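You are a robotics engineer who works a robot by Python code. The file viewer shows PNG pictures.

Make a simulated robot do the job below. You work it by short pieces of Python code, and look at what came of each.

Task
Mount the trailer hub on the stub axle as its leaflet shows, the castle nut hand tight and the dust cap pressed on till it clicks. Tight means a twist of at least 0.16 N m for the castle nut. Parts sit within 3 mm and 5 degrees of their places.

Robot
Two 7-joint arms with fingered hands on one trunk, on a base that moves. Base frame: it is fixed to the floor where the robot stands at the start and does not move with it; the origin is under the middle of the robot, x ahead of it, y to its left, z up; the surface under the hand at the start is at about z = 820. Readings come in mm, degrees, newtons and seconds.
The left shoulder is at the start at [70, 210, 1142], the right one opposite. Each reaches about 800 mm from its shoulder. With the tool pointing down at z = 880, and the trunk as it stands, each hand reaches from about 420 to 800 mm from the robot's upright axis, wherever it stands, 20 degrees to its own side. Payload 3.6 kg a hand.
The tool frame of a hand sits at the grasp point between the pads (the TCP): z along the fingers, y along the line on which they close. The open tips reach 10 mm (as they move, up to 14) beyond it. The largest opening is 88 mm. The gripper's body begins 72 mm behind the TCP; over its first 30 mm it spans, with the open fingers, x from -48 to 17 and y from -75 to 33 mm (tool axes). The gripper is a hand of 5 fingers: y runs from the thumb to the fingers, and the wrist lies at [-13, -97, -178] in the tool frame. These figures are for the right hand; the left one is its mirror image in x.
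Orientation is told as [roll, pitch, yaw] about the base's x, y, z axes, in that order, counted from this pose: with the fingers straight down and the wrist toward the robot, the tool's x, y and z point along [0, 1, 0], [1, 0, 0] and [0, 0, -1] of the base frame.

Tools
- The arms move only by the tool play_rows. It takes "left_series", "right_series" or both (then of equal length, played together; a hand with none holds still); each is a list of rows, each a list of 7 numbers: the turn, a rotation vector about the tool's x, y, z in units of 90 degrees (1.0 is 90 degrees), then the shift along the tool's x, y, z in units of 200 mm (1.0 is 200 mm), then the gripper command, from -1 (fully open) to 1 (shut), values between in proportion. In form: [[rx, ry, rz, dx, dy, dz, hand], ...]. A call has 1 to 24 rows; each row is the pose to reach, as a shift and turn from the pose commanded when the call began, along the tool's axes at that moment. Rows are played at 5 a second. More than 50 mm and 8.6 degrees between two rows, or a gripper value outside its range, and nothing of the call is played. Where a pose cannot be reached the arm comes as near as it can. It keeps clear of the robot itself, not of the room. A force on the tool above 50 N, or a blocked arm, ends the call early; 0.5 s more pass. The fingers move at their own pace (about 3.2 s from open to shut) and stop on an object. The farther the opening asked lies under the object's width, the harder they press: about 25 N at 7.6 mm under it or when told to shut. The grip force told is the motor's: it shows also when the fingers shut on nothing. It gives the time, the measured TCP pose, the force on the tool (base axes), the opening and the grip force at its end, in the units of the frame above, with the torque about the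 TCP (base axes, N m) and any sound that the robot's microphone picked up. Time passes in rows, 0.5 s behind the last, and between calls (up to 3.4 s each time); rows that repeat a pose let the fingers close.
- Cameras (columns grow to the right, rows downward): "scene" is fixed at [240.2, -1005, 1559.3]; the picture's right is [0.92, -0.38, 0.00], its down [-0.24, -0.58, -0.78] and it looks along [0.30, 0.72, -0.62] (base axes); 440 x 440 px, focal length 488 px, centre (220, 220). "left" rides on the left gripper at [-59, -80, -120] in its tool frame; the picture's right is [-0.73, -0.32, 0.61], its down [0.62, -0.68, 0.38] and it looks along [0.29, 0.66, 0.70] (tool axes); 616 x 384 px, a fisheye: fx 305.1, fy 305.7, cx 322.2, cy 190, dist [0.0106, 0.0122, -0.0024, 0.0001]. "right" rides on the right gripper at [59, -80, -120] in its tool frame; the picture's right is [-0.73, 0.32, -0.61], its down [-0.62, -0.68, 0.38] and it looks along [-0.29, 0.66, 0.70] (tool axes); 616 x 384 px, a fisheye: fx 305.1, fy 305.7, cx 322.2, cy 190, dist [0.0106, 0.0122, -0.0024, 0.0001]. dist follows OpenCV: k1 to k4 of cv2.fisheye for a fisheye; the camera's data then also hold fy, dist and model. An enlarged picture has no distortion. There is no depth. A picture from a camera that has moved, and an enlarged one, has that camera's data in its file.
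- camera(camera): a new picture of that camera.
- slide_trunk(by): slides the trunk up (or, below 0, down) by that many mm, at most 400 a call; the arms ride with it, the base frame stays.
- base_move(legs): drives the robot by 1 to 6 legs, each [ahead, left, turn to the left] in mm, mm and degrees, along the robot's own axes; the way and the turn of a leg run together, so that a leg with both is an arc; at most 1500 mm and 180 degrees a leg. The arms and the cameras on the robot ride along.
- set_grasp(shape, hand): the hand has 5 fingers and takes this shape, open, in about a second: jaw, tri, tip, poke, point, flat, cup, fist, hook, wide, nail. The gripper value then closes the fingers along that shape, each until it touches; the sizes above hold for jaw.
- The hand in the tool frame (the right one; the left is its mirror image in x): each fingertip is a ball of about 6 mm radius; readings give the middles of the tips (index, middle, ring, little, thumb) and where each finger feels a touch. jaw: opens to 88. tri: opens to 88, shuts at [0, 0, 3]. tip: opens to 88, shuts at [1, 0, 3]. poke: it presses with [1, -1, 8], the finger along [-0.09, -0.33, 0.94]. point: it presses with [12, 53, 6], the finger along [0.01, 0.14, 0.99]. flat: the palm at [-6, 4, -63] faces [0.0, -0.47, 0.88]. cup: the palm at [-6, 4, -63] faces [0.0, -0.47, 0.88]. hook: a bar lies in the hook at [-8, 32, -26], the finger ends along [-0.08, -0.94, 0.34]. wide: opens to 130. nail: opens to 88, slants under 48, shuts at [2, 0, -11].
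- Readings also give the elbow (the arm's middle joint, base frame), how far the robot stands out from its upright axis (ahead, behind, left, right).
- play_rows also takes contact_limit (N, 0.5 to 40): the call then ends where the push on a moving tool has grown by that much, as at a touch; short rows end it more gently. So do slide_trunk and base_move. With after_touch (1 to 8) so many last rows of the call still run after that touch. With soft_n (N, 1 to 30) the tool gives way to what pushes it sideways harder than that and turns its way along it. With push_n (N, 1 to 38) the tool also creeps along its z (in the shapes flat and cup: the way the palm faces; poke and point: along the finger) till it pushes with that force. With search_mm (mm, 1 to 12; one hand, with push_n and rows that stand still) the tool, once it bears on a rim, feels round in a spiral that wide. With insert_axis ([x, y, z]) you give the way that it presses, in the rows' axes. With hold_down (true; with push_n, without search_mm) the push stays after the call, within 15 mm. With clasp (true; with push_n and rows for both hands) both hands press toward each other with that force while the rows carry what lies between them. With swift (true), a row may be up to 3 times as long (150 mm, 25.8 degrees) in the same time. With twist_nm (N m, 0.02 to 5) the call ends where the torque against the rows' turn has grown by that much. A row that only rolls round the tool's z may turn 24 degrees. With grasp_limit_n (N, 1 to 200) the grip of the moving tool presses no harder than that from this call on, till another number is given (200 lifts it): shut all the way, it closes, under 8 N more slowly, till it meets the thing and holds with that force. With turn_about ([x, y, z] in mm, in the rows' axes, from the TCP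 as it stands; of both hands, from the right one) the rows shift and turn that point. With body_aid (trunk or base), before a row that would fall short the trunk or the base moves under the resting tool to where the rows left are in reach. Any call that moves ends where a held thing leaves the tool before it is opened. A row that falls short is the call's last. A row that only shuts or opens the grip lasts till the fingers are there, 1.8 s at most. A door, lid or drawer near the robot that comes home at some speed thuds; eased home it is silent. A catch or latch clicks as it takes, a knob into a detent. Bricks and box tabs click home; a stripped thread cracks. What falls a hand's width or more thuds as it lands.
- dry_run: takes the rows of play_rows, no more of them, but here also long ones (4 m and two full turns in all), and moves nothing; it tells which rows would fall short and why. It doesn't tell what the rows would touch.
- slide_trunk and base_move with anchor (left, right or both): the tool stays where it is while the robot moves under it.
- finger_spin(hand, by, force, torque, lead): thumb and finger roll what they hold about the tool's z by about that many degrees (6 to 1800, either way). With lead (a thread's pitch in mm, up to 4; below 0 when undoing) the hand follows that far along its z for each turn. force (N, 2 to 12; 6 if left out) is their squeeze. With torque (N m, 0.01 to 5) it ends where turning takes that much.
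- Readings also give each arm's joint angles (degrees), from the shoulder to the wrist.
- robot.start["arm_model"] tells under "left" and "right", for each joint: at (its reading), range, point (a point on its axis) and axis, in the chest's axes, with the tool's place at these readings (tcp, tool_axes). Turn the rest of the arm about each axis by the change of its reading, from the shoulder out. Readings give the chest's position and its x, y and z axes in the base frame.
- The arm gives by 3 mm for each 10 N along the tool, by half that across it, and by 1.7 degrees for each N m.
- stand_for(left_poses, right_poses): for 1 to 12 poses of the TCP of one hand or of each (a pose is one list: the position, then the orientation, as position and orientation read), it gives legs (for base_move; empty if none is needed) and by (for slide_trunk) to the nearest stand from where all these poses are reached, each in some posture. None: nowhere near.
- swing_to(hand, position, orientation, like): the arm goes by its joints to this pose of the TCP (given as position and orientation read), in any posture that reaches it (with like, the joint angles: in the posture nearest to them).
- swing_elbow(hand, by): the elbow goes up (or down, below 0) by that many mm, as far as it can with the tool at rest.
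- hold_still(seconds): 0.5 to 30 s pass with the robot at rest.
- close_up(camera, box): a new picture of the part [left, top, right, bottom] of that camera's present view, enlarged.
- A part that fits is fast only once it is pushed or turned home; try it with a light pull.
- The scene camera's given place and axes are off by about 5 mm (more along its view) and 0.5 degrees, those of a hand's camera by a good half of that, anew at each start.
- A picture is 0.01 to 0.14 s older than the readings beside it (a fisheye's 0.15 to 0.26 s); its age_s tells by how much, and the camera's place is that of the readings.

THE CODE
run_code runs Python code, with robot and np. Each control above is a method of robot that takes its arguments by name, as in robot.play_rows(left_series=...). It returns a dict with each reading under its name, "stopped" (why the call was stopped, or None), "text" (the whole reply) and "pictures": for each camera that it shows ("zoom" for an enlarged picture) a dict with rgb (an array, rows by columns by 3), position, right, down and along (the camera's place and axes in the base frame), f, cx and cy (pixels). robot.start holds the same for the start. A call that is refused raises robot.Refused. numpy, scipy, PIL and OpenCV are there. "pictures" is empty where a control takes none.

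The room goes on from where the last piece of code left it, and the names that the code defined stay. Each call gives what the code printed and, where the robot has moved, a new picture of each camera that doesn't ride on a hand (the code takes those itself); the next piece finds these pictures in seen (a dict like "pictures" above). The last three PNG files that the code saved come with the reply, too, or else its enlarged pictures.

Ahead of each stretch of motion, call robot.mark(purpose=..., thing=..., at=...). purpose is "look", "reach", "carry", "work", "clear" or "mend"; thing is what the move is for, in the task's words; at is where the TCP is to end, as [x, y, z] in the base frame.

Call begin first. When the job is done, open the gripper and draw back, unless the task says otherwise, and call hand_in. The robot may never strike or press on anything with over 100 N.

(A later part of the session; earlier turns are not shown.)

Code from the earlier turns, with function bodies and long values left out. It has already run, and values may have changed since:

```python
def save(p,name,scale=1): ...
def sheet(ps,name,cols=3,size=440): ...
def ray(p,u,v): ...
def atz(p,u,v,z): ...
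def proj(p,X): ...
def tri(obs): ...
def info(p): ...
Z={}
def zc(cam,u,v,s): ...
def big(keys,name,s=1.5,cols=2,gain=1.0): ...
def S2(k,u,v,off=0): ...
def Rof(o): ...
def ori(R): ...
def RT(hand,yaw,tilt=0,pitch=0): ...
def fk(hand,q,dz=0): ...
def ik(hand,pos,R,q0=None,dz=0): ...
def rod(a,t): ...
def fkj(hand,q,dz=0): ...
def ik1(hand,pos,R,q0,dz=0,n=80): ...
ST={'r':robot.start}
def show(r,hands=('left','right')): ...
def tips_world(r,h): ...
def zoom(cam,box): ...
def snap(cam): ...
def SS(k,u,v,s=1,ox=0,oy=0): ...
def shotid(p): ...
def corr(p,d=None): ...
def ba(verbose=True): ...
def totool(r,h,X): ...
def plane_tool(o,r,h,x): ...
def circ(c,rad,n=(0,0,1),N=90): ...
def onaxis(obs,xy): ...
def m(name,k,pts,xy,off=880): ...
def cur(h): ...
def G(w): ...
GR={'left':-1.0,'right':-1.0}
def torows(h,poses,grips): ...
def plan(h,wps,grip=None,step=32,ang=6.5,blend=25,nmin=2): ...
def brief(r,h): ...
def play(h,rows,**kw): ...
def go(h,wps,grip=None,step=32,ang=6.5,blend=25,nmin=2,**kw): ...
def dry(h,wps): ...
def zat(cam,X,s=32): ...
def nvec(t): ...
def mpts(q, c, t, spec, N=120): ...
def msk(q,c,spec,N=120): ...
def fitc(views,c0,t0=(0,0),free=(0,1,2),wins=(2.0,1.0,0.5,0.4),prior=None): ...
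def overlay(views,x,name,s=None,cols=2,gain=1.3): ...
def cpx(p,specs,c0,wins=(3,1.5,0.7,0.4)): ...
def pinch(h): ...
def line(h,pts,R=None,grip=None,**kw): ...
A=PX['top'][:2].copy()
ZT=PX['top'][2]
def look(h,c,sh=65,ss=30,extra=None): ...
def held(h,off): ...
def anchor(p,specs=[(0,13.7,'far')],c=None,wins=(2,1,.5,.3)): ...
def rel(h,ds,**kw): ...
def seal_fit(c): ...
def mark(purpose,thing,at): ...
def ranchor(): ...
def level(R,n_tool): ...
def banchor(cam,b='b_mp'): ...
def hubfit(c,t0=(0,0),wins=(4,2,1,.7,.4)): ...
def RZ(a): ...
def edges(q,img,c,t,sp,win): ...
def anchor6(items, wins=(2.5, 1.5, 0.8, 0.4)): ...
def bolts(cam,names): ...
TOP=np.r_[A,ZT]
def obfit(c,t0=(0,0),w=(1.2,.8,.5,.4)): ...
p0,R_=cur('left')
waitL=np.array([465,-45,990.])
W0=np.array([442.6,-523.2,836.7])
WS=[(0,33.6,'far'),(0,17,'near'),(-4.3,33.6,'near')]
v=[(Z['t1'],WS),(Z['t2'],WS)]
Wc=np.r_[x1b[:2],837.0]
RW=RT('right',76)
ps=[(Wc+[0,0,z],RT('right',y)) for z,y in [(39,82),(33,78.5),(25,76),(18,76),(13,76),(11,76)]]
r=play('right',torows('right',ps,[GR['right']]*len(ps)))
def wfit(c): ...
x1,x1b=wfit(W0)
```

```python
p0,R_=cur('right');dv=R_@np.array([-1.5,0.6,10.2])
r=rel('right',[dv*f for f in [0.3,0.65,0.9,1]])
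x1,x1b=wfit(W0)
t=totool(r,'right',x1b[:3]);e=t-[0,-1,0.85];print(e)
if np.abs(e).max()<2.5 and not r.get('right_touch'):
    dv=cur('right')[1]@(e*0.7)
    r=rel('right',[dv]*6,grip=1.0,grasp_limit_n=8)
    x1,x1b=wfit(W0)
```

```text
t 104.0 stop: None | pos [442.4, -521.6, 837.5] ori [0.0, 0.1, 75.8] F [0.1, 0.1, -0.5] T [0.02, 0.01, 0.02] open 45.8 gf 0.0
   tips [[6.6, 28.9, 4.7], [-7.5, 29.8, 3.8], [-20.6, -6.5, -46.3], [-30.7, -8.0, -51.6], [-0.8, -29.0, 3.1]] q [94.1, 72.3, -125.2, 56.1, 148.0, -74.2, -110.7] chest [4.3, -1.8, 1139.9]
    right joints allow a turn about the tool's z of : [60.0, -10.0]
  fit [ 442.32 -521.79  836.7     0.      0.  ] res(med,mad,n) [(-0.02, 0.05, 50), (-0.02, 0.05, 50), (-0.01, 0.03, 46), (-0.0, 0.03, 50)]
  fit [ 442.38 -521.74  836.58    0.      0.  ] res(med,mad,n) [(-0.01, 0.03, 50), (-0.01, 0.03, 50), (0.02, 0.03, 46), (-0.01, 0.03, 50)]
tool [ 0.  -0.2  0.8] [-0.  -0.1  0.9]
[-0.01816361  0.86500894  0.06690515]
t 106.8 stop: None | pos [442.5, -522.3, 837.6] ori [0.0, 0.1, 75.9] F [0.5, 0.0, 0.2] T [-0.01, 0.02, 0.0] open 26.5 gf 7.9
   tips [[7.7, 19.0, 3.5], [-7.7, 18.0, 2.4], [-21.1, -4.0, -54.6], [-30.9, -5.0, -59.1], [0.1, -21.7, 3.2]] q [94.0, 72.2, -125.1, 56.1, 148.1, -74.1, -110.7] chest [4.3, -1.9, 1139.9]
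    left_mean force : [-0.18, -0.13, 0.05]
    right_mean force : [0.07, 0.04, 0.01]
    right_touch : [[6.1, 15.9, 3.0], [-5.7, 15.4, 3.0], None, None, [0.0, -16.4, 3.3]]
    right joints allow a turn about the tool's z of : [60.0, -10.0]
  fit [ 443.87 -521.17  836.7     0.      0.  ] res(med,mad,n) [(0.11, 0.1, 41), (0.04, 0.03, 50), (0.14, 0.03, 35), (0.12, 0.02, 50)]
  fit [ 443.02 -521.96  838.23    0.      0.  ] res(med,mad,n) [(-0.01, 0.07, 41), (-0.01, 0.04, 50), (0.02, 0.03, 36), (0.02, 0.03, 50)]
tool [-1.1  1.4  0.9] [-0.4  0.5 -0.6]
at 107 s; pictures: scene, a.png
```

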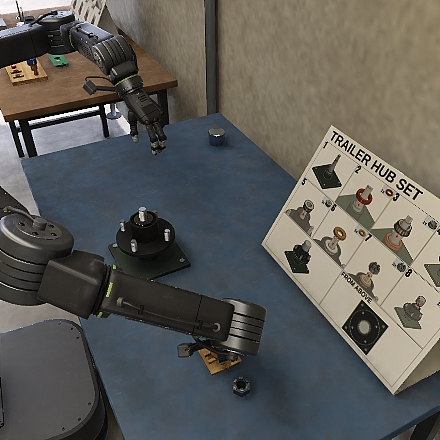

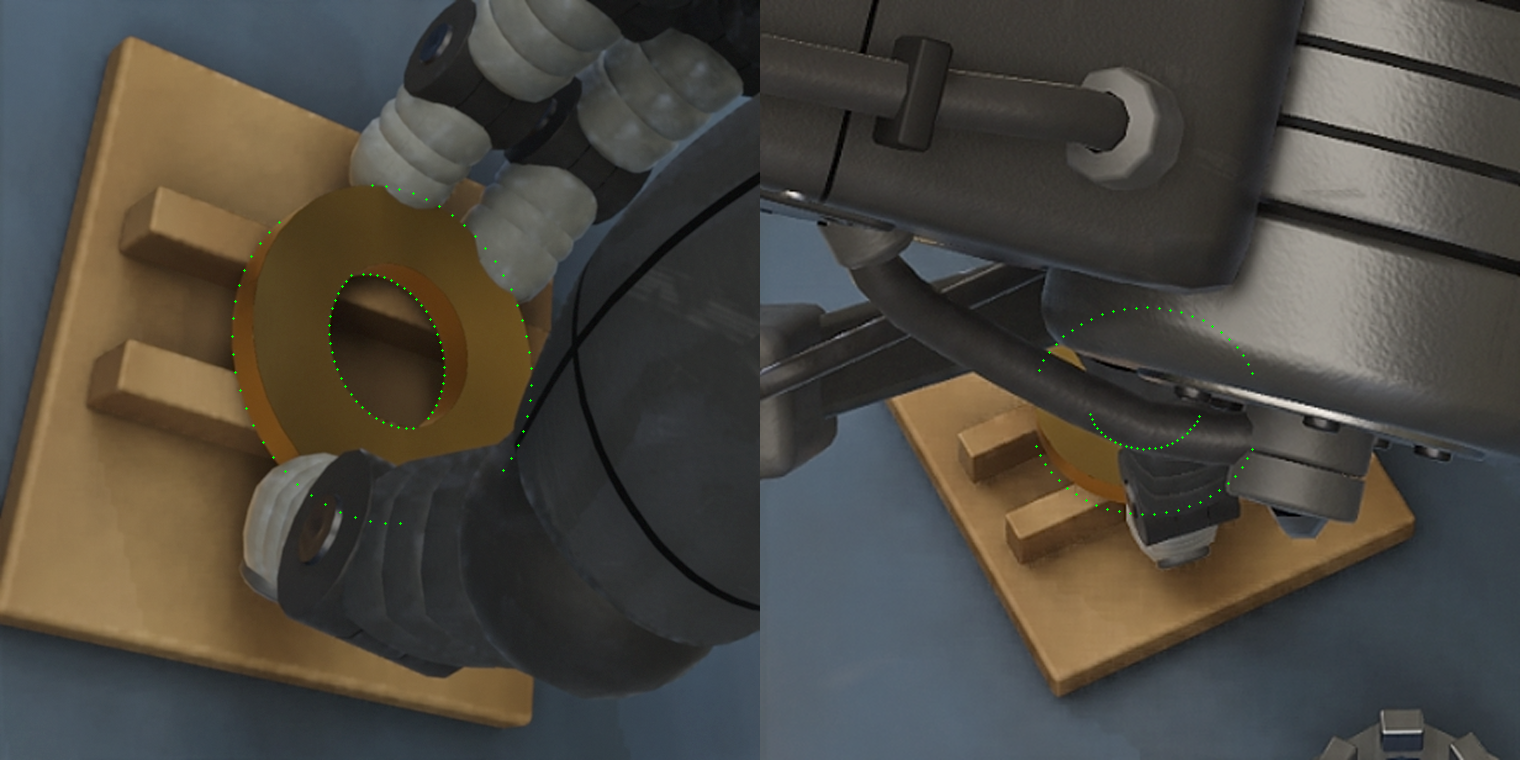

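```python
offw=np.array([-0.5,0.3,0.0]);RN=RT('right',50)
p0,R_=cur('right');tgt=np.r_[A,ZT+4.3+9]-RN@offw
rows=plan('right',[(p0+[0,0,45],RT('right',72)),([410,-300,982],RN),(tgt+[0,0,14],RN),(tgt,RN)],step=24,blend=16)
t=robot.dry_run(right_series=rows)['text'];print(t)
def axle_anchor(cam,names,p,extra):
    anchor6(bolts(cam,names)+[(p,c_,s_) for c_,s_ in extra])
if t.startswith('every'):
    mark('carry','washer',np.r_[A,938])
    r=play('right',rows)
    c=held('right',offw);print(c)
    Z['t1']=zat('right',c-[0,0,12],75);u,v_=proj(corr(snap('left')),c)[0];Z['t3']=zoom('left',[u-55,0,u+55,60])
    big(['t1','t3'],'a.png',1.3,2,1.4);save(snap('right'),'b.png',2)
```

```text
every row is in reach
right fingertips at the last pose, as now bent (base frame): [[403.0, -205.0, 965.0], [414.0, -216.0, 965.0], [410.0, -241.0, 1023.0], [417.0, -248.0, 1027.0], [383.0, -241.0, 965.0]]
t 111.6 stop: None | pos [396.8, -226.1, 967.6] ori [0.0, -0.3, 50.5] F [-0.1, 0.1, -0.5] T [-0.02, -0.03, 0.01] open 25.7 gf 8.2
   tips [[6.8, 19.0, 3.7], [-7.7, 18.0, 2.4], [-21.1, -4.0, -54.6], [-30.9, -5.0, -59.1], [0.7, -21.3, 3.6]] q [110.5, 83.4, -110.5, 133.9, 91.7, -51.0, -0.6] chest [2.2, -2.1, 1141.8]
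    right_touch : [[4.8, 16.0, 4.0], [-6.3, 15.1, 2.9], None, None, [1.2, -16.9, 2.8]]
    right joints allow a turn about the tool's z of : [30.0, -100.0]
[ 397.37663314 -226.18655491  967.60157079]
at 112 s; pictures: scene, a.png, b.png
```

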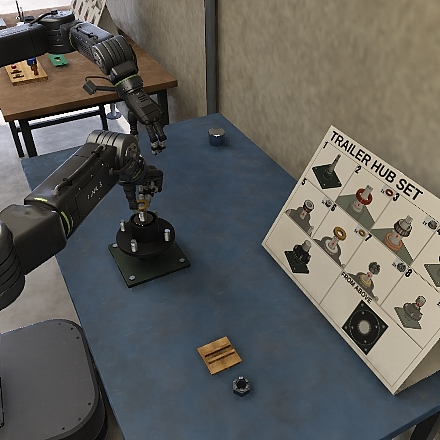

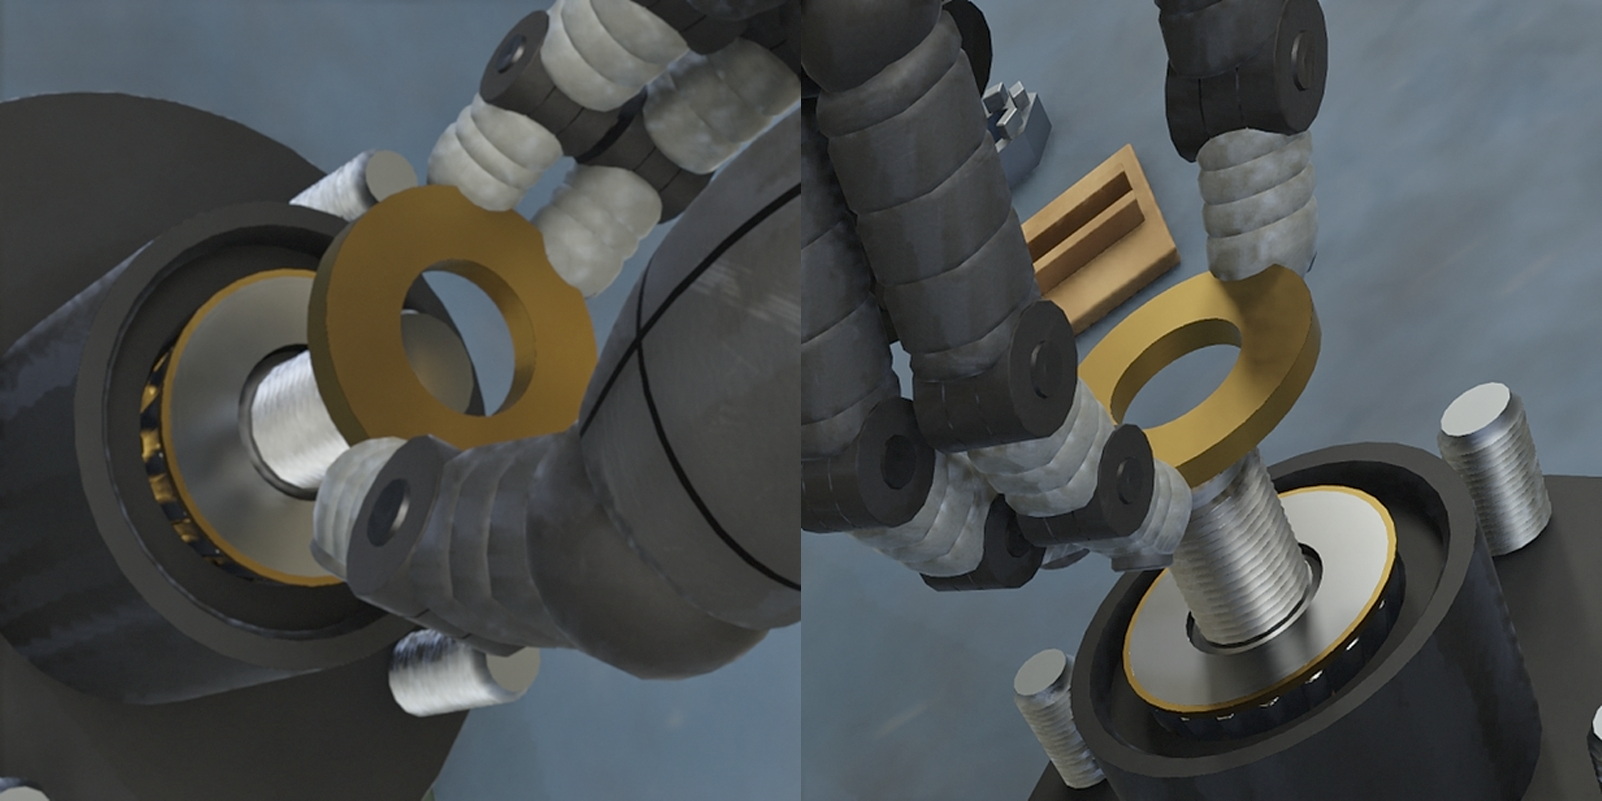

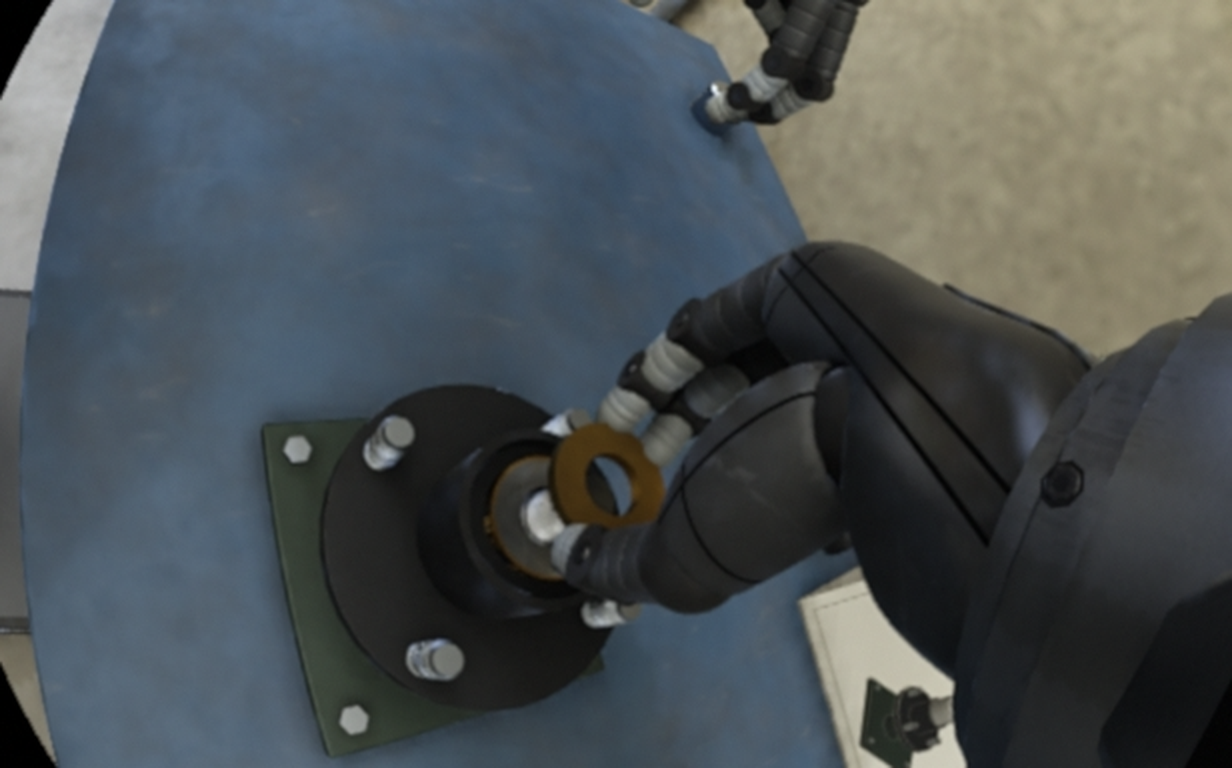

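```python
TB=np.r_[A,928.1]
anchor6(bolts('right',['b_mm','b_mp']));anchor6(bolts('left',['b_pp','b_mp']))
axle_anchor('right',['b_mm','b_mp'],Z['t1'],[(TOP,[(0,13.7,(-20,70))])])
anchor6(bolts('left',['b_pp','b_mp'])+[(Z['t3'],TB,[(0,15.9,'near')])],wins=(.8,.6,.4))
Z['t2']=zat('scene',c-[0,0,10],24)
WR=[(0,17,'all'),(-4.3,17,'far'),(-4.3,33.6,(120,190)),(0,33.6,(85,120))];WL=[(0,17,(110,280)),(-4.3,17,'far'),(-4.3,33.6,(100,170)),(0,33.6,(260,320))];WSC=[(0,17,'all'),(-4.3,33.6,(-100,-40))]
v=[(Z['t1'],WR),(Z['t3'],WL),(Z['t2'],WSC)]
xw=fitc(v,c,free=range(5),wins=(3,1.5,.7,.4))
overlay(v+[(Z['t1'],[(0,13.7,(-20,70))]),(Z['t3'],[(0,15.9,'near')])],[xw]*3+[np.r_[TOP,0,0],np.r_[TB,0,0]],'a.png',cols=3,s=None);print(xw[:2]-A)
```

```text
anchor right [-0.54 -0.37  0.36  0.11 -0.03 -0.11] [(-0.09, 0.15, 114), (-0.08, 0.15, 115)]
  anchor left [-0.17  0.65 -0.83  0.07 -0.01  0.12] [(-0.08, 0.13, 119), (-0.09, 0.14, 117)]
  anchor right [-0.35  1.22  0.12  0.39 -0.03  0.08] [(-0.1, 0.15, 115), (-0.11, 0.14, 112), (-0.02, 0.13, 24)]
  anchor left [ 0.77  3.15 -0.5   0.45 -0.12 -0.15] [(-0.07, 0.14, 118), (-0.05, 0.15, 118), (-0.05, 0.05, 49)]
  fit [ 396.38 -225.07  966.37   -2.2     1.88] res(med,mad,n) [(-0.04, 0.07, 118), (0.06, 0.03, 50), (-0.04, 0.07, 24), (0.1, 0.03, 12), (0.05, 0.12, 57), (0.06, 0.08, 50), (0.21, 0.04, 23), (-0.02, 0.04, 19), (0.12, 0.11, 116), (0.06, 0.09, 20)]
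[-2.45857341  0.01859679]
at 112 s; pictures: none, as the robot has not moved
```

```python
overlay(v+[(Z['t1'],[(0,13.7,(-20,70))])],[xw]*3+[np.r_[TOP,0,0]],'a.png',cols=2)
overlay([(Z['t3'],[(0,15.9,'near')]),(Z['t2'],[(0,15.9,'near')])],np.r_[TB,0,0],'b.png')
for vv in v: fitc([vv],xw[:3],xw[3:],free=(0,1,3,4),wins=(.7,.5,.4))
```

```text
fit [ 396.43 -225.17  966.37   -2.12    0.87] res(med,mad,n) [(-0.04, 0.03, 118), (0.02, 0.03, 50), (0.06, 0.1, 24), (0.13, 0.03, 12)]
  fit [ 396.26 -224.86  966.37   -2.08    2.6 ] res(med,mad,n) [(-0.02, 0.04, 57), (0.06, 0.04, 50), (-0.02, 0.04, 23), (-0.03, 0.04, 20)]
  fit [ 396.77 -224.97  966.37   -0.98    1.8 ] res(med,mad,n) [(0.02, 0.05, 115), (-0.04, 0.05, 20)]
at 112 s; pictures: a.png, b.png
```

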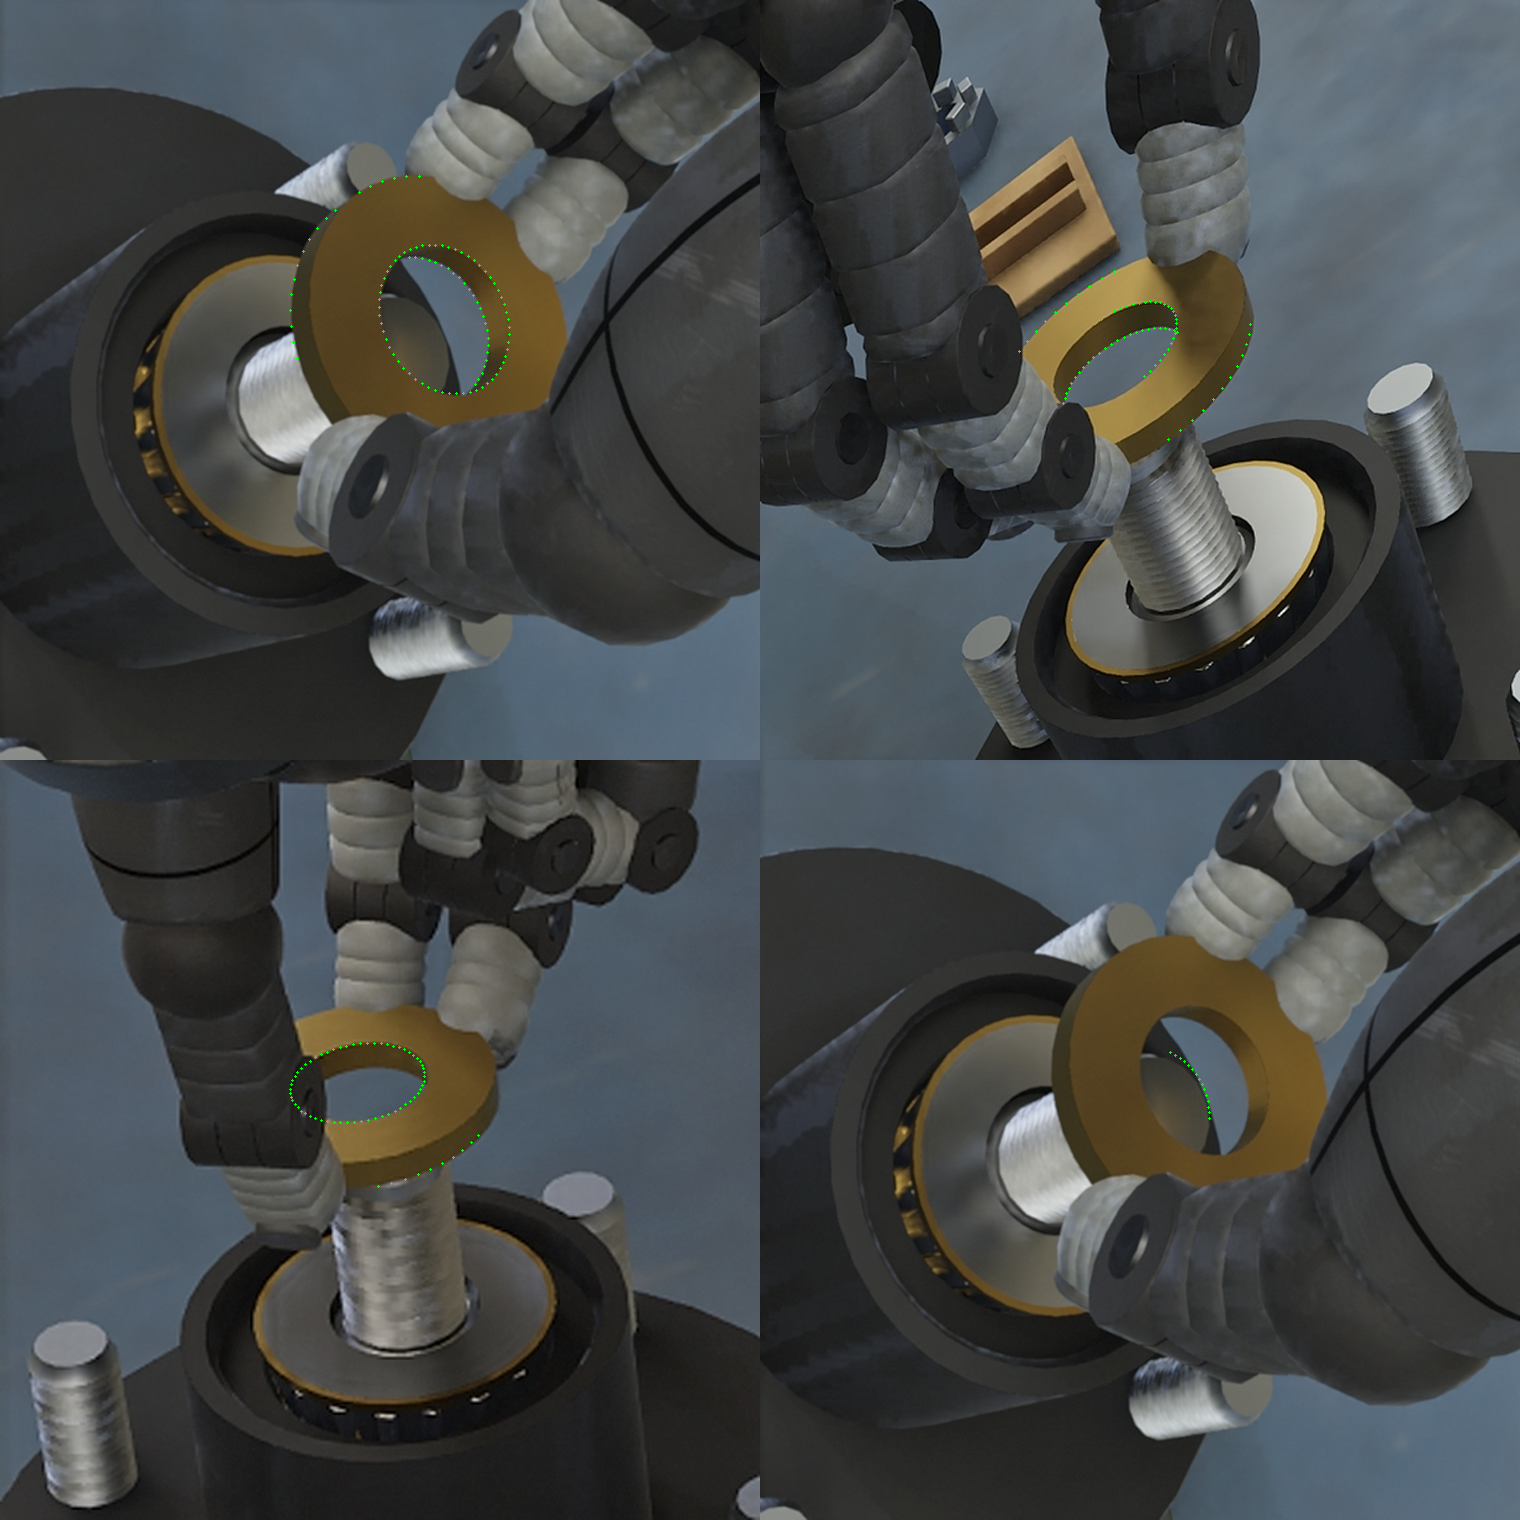

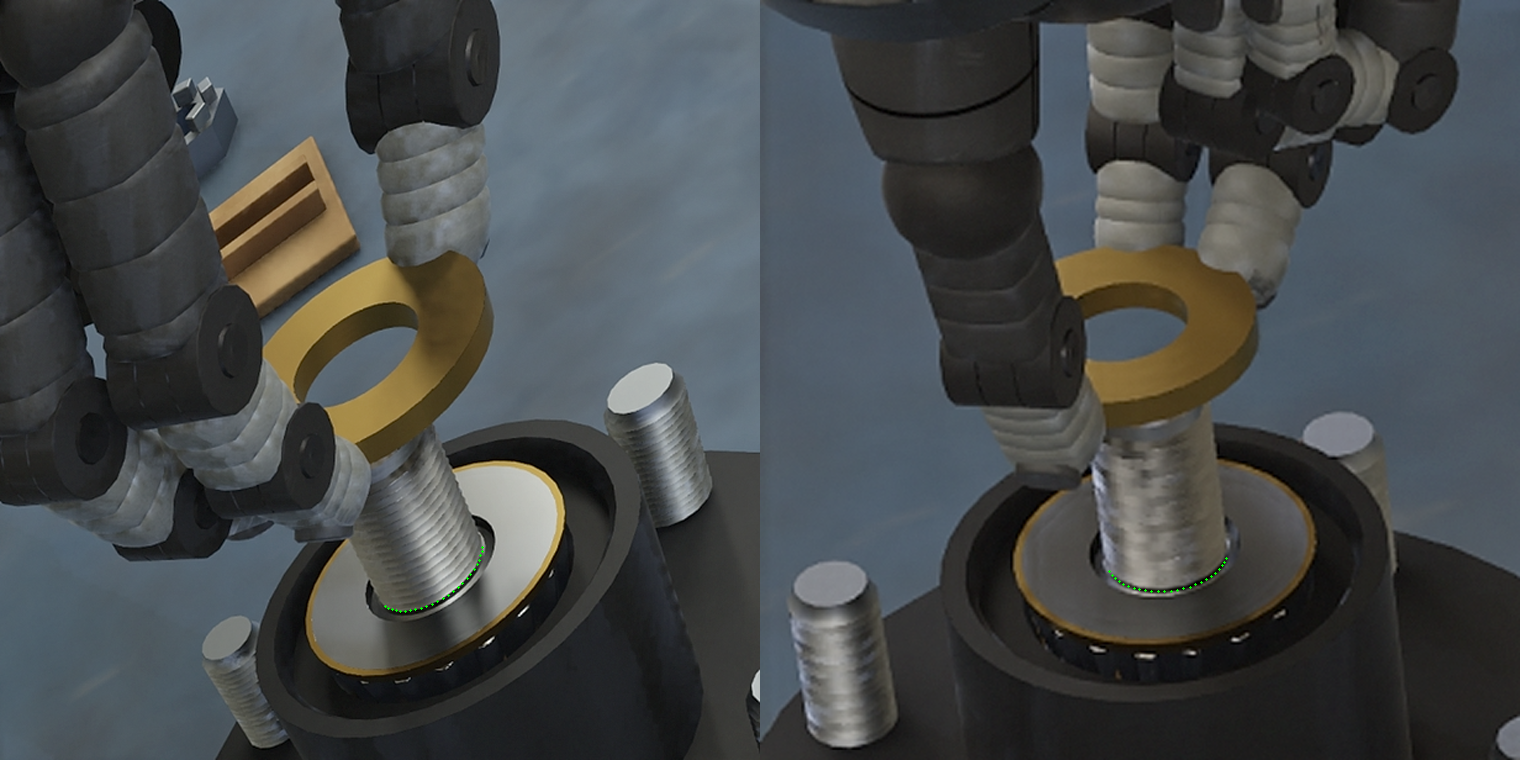

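```python
p0,R_=cur('right');xw[3:]=[-1.9,1.6]
offw=totool(ST['r'],'right',xw[:3]+[0.1,0,0]);RN2=level(R_,nvec(xw[3:])@R_)
tgt=np.r_[A,959.7]-RN2@offw
r=go('right',[(tgt,RN2)],nmin=3)
def wfit2(c,t0=(0,0),w=(2,1,.6,.4)):
    Z['t1']=zat('right',c-[0,0,5],70);u,v_=proj(corr(snap('left')),c)[0];Z['t3']=zoom('left',[u-55,0,u+55,70]);Z['t2']=zat('scene',c-[0,0,5],24)
    anchor6(bolts('right',['b_mm','b_mp']));anchor6(bolts('left',['b_pp','b_mp']))
    anchor6(bolts('right',['b_mm','b_mp'])+[(Z['t1'],TOP,[(0,13.7,'far')])],wins=(1.2,.7,.4))
    anchor6(bolts('left',['b_pp','b_mp'])+[(Z['t3'],TOP,[(0,13.7,(210,300))])],wins=(1.2,.7,.4))
    v=[(Z['t1'],[(0,17,'near')]+WR[2:]),(Z['t3'],[(0,17,(110,190))]+WL[2:]),(Z['t2'],[(0,17,(-110,-20)),(-4.3,33.6,(-100,-40))])]
    x=fitc(v,c,t0,free=range(3),wins=w);x=fitc(v,x[:3],t0,free=range(5),wins=(.7,.5,.4));overlay(v+[(Z['t3'],[(0,13.7,(210,300))])],[x]*3+[np.r_[TOP,0,0]],'a.png');print('off',(x[:2]-A).round(2));return x
xw=wfit2(np.r_[A,959.7])
```

```text
t 112.5 stop: None | pos [399.1, -224.5, 960.7] ori [2.4, -0.3, 50.3] F [0.9, -0.2, 0.4] T [0.02, 0.0, 0.02] open 25.6 gf 8.2
   tips [[6.8, 19.0, 3.7], [-7.7, 18.0, 2.4], [-21.1, -4.0, -54.6], [-30.9, -5.0, -59.1], [-0.3, -20.9, 2.8]] q [109.3, 82.8, -110.9, 131.8, 94.5, -49.9, -2.6] chest [2.3, -2.1, 1141.8]
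    right_touch : [[5.3, 15.7, 4.7], [-6.1, 14.7, 3.1], None, None, [-0.1, -17.5, 2.9]]
    right joints allow a turn about the tool's z of : [40.0, -100.0]
  anchor right [ 0.39  0.23 -0.02  0.    0.02 -0.29] [(-0.11, 0.15, 113), (-0.09, 0.14, 114)]
  anchor left [-0.16  0.59 -0.77  0.06 -0.02  0.11] [(-0.08, 0.14, 120), (-0.07, 0.14, 118)]
  anchor right [ 0.37  0.46 -0.    0.04  0.02 -0.25] [(-0.08, 0.16, 116), (-0.1, 0.14, 113), (0.0, 0.03, 50)]
  anchor left [-0.41  1.14 -0.41  0.13  0.05  0.03] [(-0.08, 0.14, 120), (-0.06, 0.15, 119), (0.0, 0.05, 31)]
  fit [ 399.86 -225.71  960.66    0.      0.  ] res(med,mad,n) [(0.01, 0.07, 50), (0.17, 0.11, 24), (0.23, 0.03, 11), (-0.09, 0.05, 27), (-0.04, 0.04, 23), (0.09, 0.04, 20), (0.08, 0.05, 30), (0.08, 0.05, 20)]
  fit [ 399.91 -225.56  960.62   -0.3    -1.13] res(med,mad,n) [(0.01, 0.02, 50), (0.13, 0.07, 24), (0.09, 0.05, 12), (-0.08, 0.04, 27), (-0.04, 0.06, 23), (0.31, 0.07, 19), (0.08, 0.05, 30), (0.03, 0.05, 20)]
off [ 1.07 -0.47]
at 113 s; pictures: scene, a.png
```

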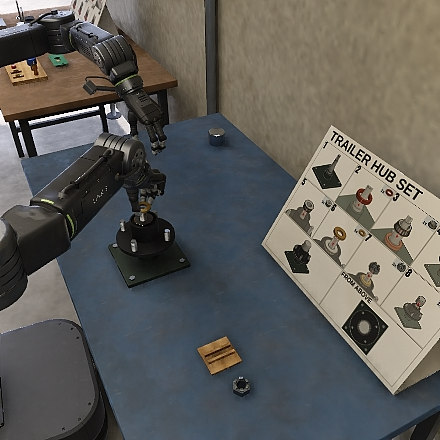

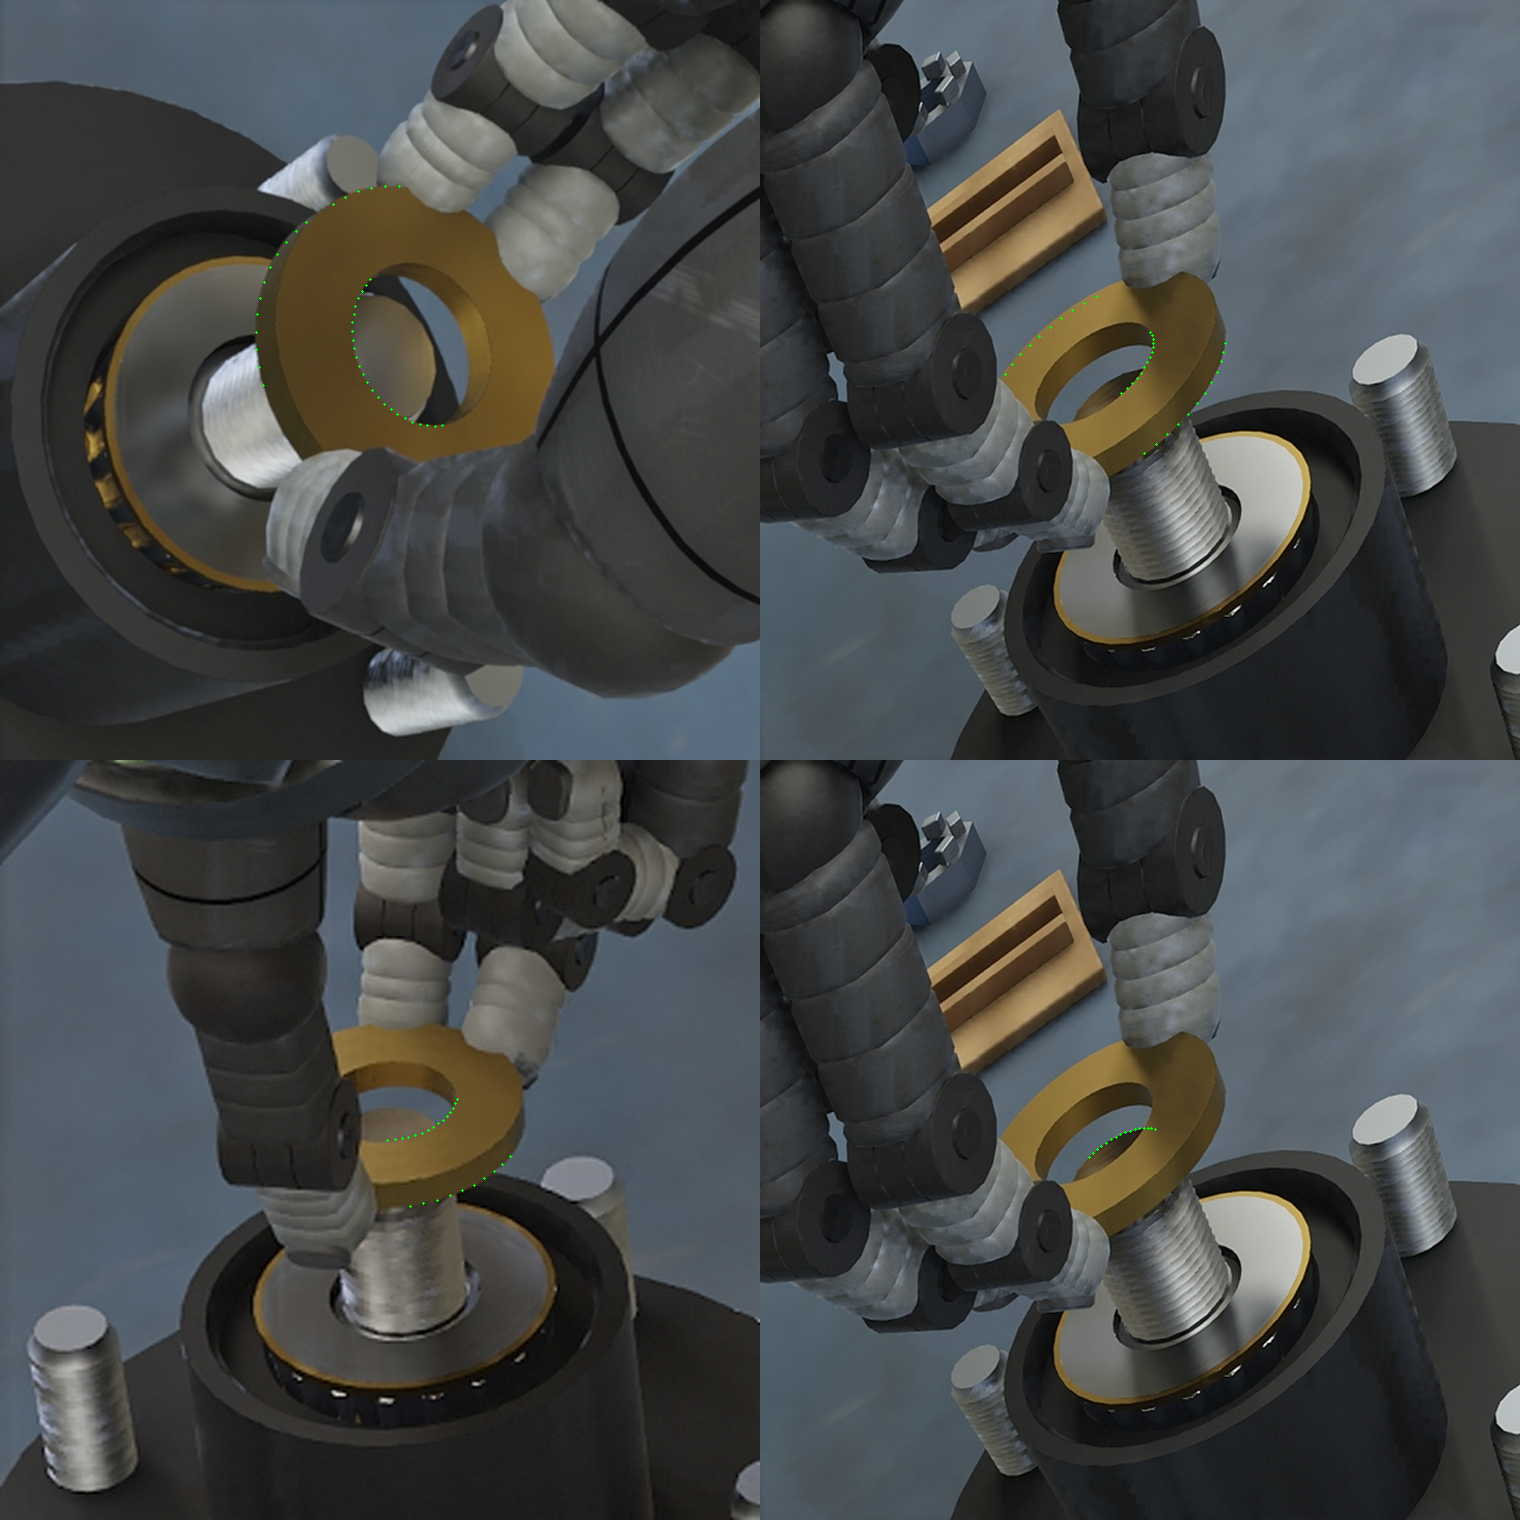

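```python
d=np.array([-0.85,0.45])
r=rel('right',[np.r_[d,-z] for z in [0.7,2,3.5,5,7,10,13,16,18.5,20.5,22,23]],contact_limit=3)
xw=wfit2(np.r_[A,960.6+r['right_position'][2]-960.7])
```

```text
t 115.3 stop: None | pos [398.3, -223.1, 940.0] ori [2.4, -0.3, 50.3] F [0.3, 0.2, -0.5] T [0.03, 0.01, -0.04] open 26.0 gf 7.9
   tips [[8.2, 17.9, 2.7], [-7.7, 18.0, 2.4], [-21.1, -4.0, -54.6], [-30.9, -5.0, -59.1], [-0.5, -20.6, 2.1]] q [106.2, 82.5, -112.4, 132.0, 90.8, -46.7, -2.1] chest [2.3, -2.1, 1141.8]
    right_touch : [[6.1, 15.0, 3.0], [-5.9, 14.7, 3.7], None, None, [-1.1, -16.4, 1.8]]
    right joints allow a turn about the tool's z of : [40.0, -110.0]
  anchor right [ 0.06 -0.24 -0.55  0.02 -0.   -0.05] [(-0.1, 0.15, 114), (-0.1, 0.13, 113)]
  anchor left [-0.09  0.42 -0.62  0.06 -0.01  0.08] [(-0.08, 0.14, 120), (-0.08, 0.15, 119)]
  anchor right [ 0.46 -0.23 -0.41  0.01 -0.1  -0.01] [(-0.09, 0.15, 113), (-0.1, 0.13, 113), (-0.01, 0.04, 50)]
  anchor left [ 0.22  0.51 -0.64  0.07 -0.06  0.08] [(-0.08, 0.14, 119), (-0.07, 0.13, 118), (-0.01, 0.04, 31)]
  fit [ 399.38 -224.03  938.41    0.      0.  ] res(med,mad,n) [(-0.04, 0.04, 50), (0.13, 0.07, 24), (0.3, 0.04, 12), (-0.23, 0.19, 23), (-0.24, 0.16, 17), (-0.13, 0.19, 17), (0.03, 0.22, 29), (0.11, 0.08, 20)]
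  fit [ 399.09 -224.    938.73    1.1    -2.86] res(med,mad,n) [(-0.08, 0.07, 50), (0.07, 0.03, 24), (0.02, 0.12, 12), (-0.08, 0.05, 26), (0.07, 0.05, 23), (0.14, 0.21, 17), (0.12, 0.11, 28), (0.0, 0.05, 20)]
off [0.24 1.09]
at 115 s; pictures: scene, a.png
```

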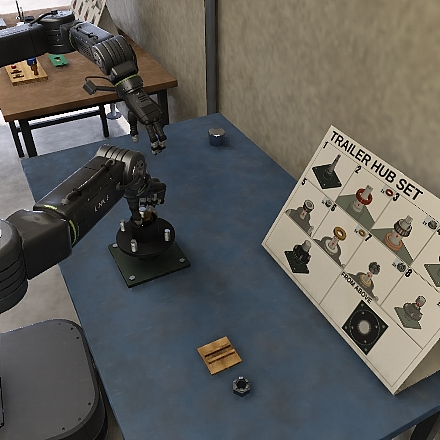

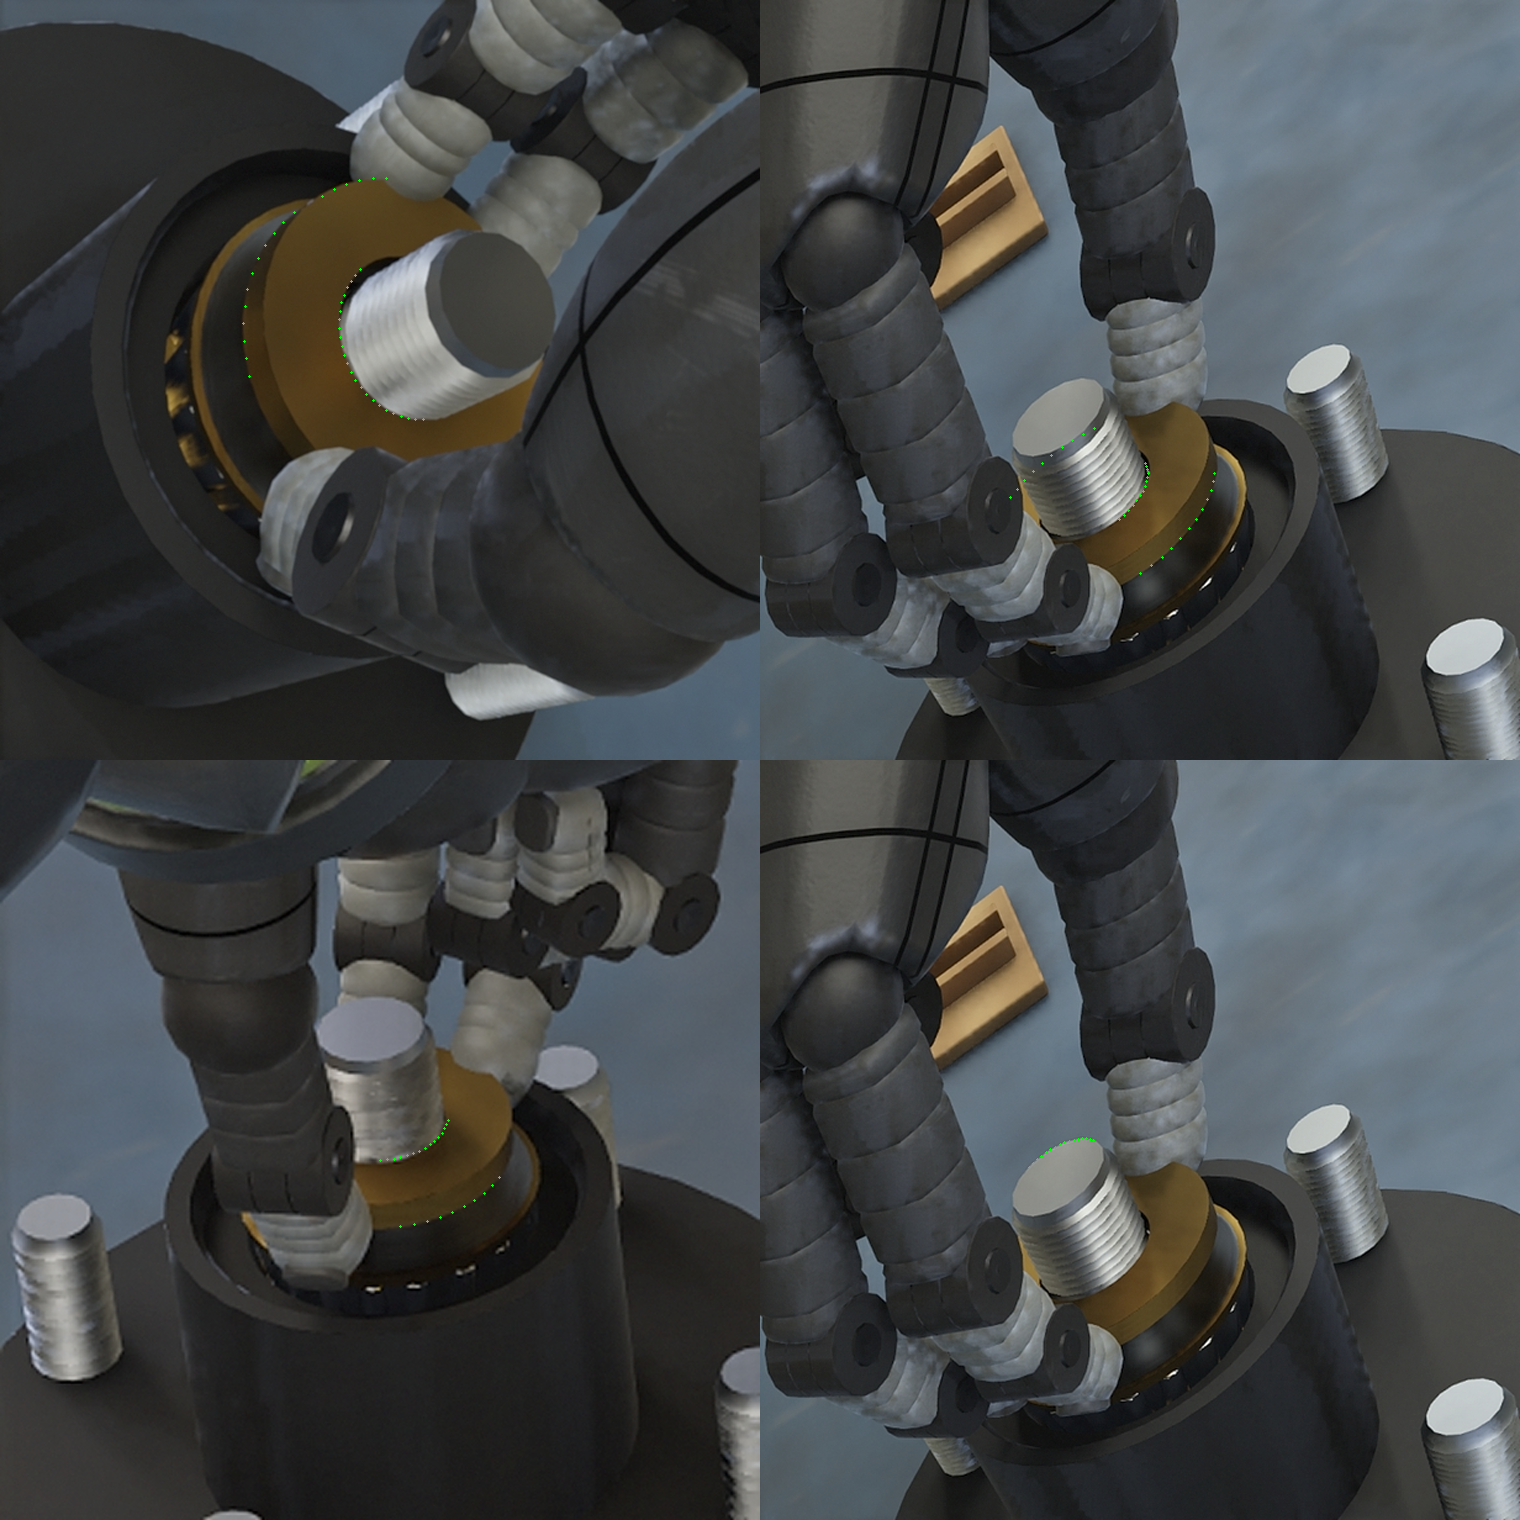

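```python
p0,R_=cur('right');mark('clear','washer',p0+[0,0,50])
ps=[(p0+[-0.2,-0.7,-1.3],R_)]*3
r=play('right',torows('right',ps,[1.0,G(46),G(46)]))
xw=wfit2(np.r_[A,932.6])
```

```text
t 117.2 stop: None | pos [397.3, -224.6, 938.9] ori [2.4, -0.3, 50.3] F [0.0, -0.9, -0.5] T [0.02, 0.06, 0.0] open 46.1 gf 0.1
   tips [[6.8, 29.5, 4.6], [-8.3, 29.1, 3.6], [-21.1, -5.7, -46.9], [-29.9, -7.6, -51.2], [-0.6, -30.0, 2.2]] q [105.9, 82.6, -112.5, 131.9, 90.7, -46.4, -2.3] chest [2.2, -2.1, 1141.8]
    left_mean force : [-0.04, 0.0, -0.04]
    right_mean force : [-0.17, 0.42, 0.1]
    right joints allow a turn about the tool's z of : [40.0, -110.0]
  anchor right [ 0.03 -0.58  0.36  0.07  0.   -0.16] [(-0.11, 0.14, 109), (-0.09, 0.16, 117)]
  anchor left [-0.15  0.58 -0.78  0.06 -0.01  0.13] [(-0.08, 0.14, 120), (-0.07, 0.15, 119)]
  anchor right [-0.01 -0.64  0.46  0.05  0.01 -0.17] [(-0.1, 0.15, 112), (-0.1, 0.14, 115), (0.05, 0.16, 44)]
  anchor left [ 0.1   0.65 -0.7   0.06 -0.04  0.08] [(-0.08, 0.14, 119), (-0.06, 0.15, 118), (0.03, 0.05, 31)]
  fit [ 398.32 -225.    932.85    0.      0.  ] res(med,mad,n) [(-0.08, 0.06, 50), (0.21, 0.04, 24), (0.12, 0.06, 12), (0.01, 0.04, 27), (0.0, 0.05, 22), (0.19, 0.1, 17), (0.09, 0.08, 30), (0.03, 0.03, 20)]
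  fit [ 398.29 -224.87  932.83    0.39   -0.84] res(med,mad,n) [(-0.08, 0.07, 50), (0.19, 0.03, 24), (0.01, 0.07, 12), (0.0, 0.04, 27), (0.0, 0.05, 22), (0.04, 0.2, 19), (0.05, 0.11, 30), (-0.01, 0.06, 20)]
off [-0.55  0.22]
at 117 s; pictures: scene, a.png
```

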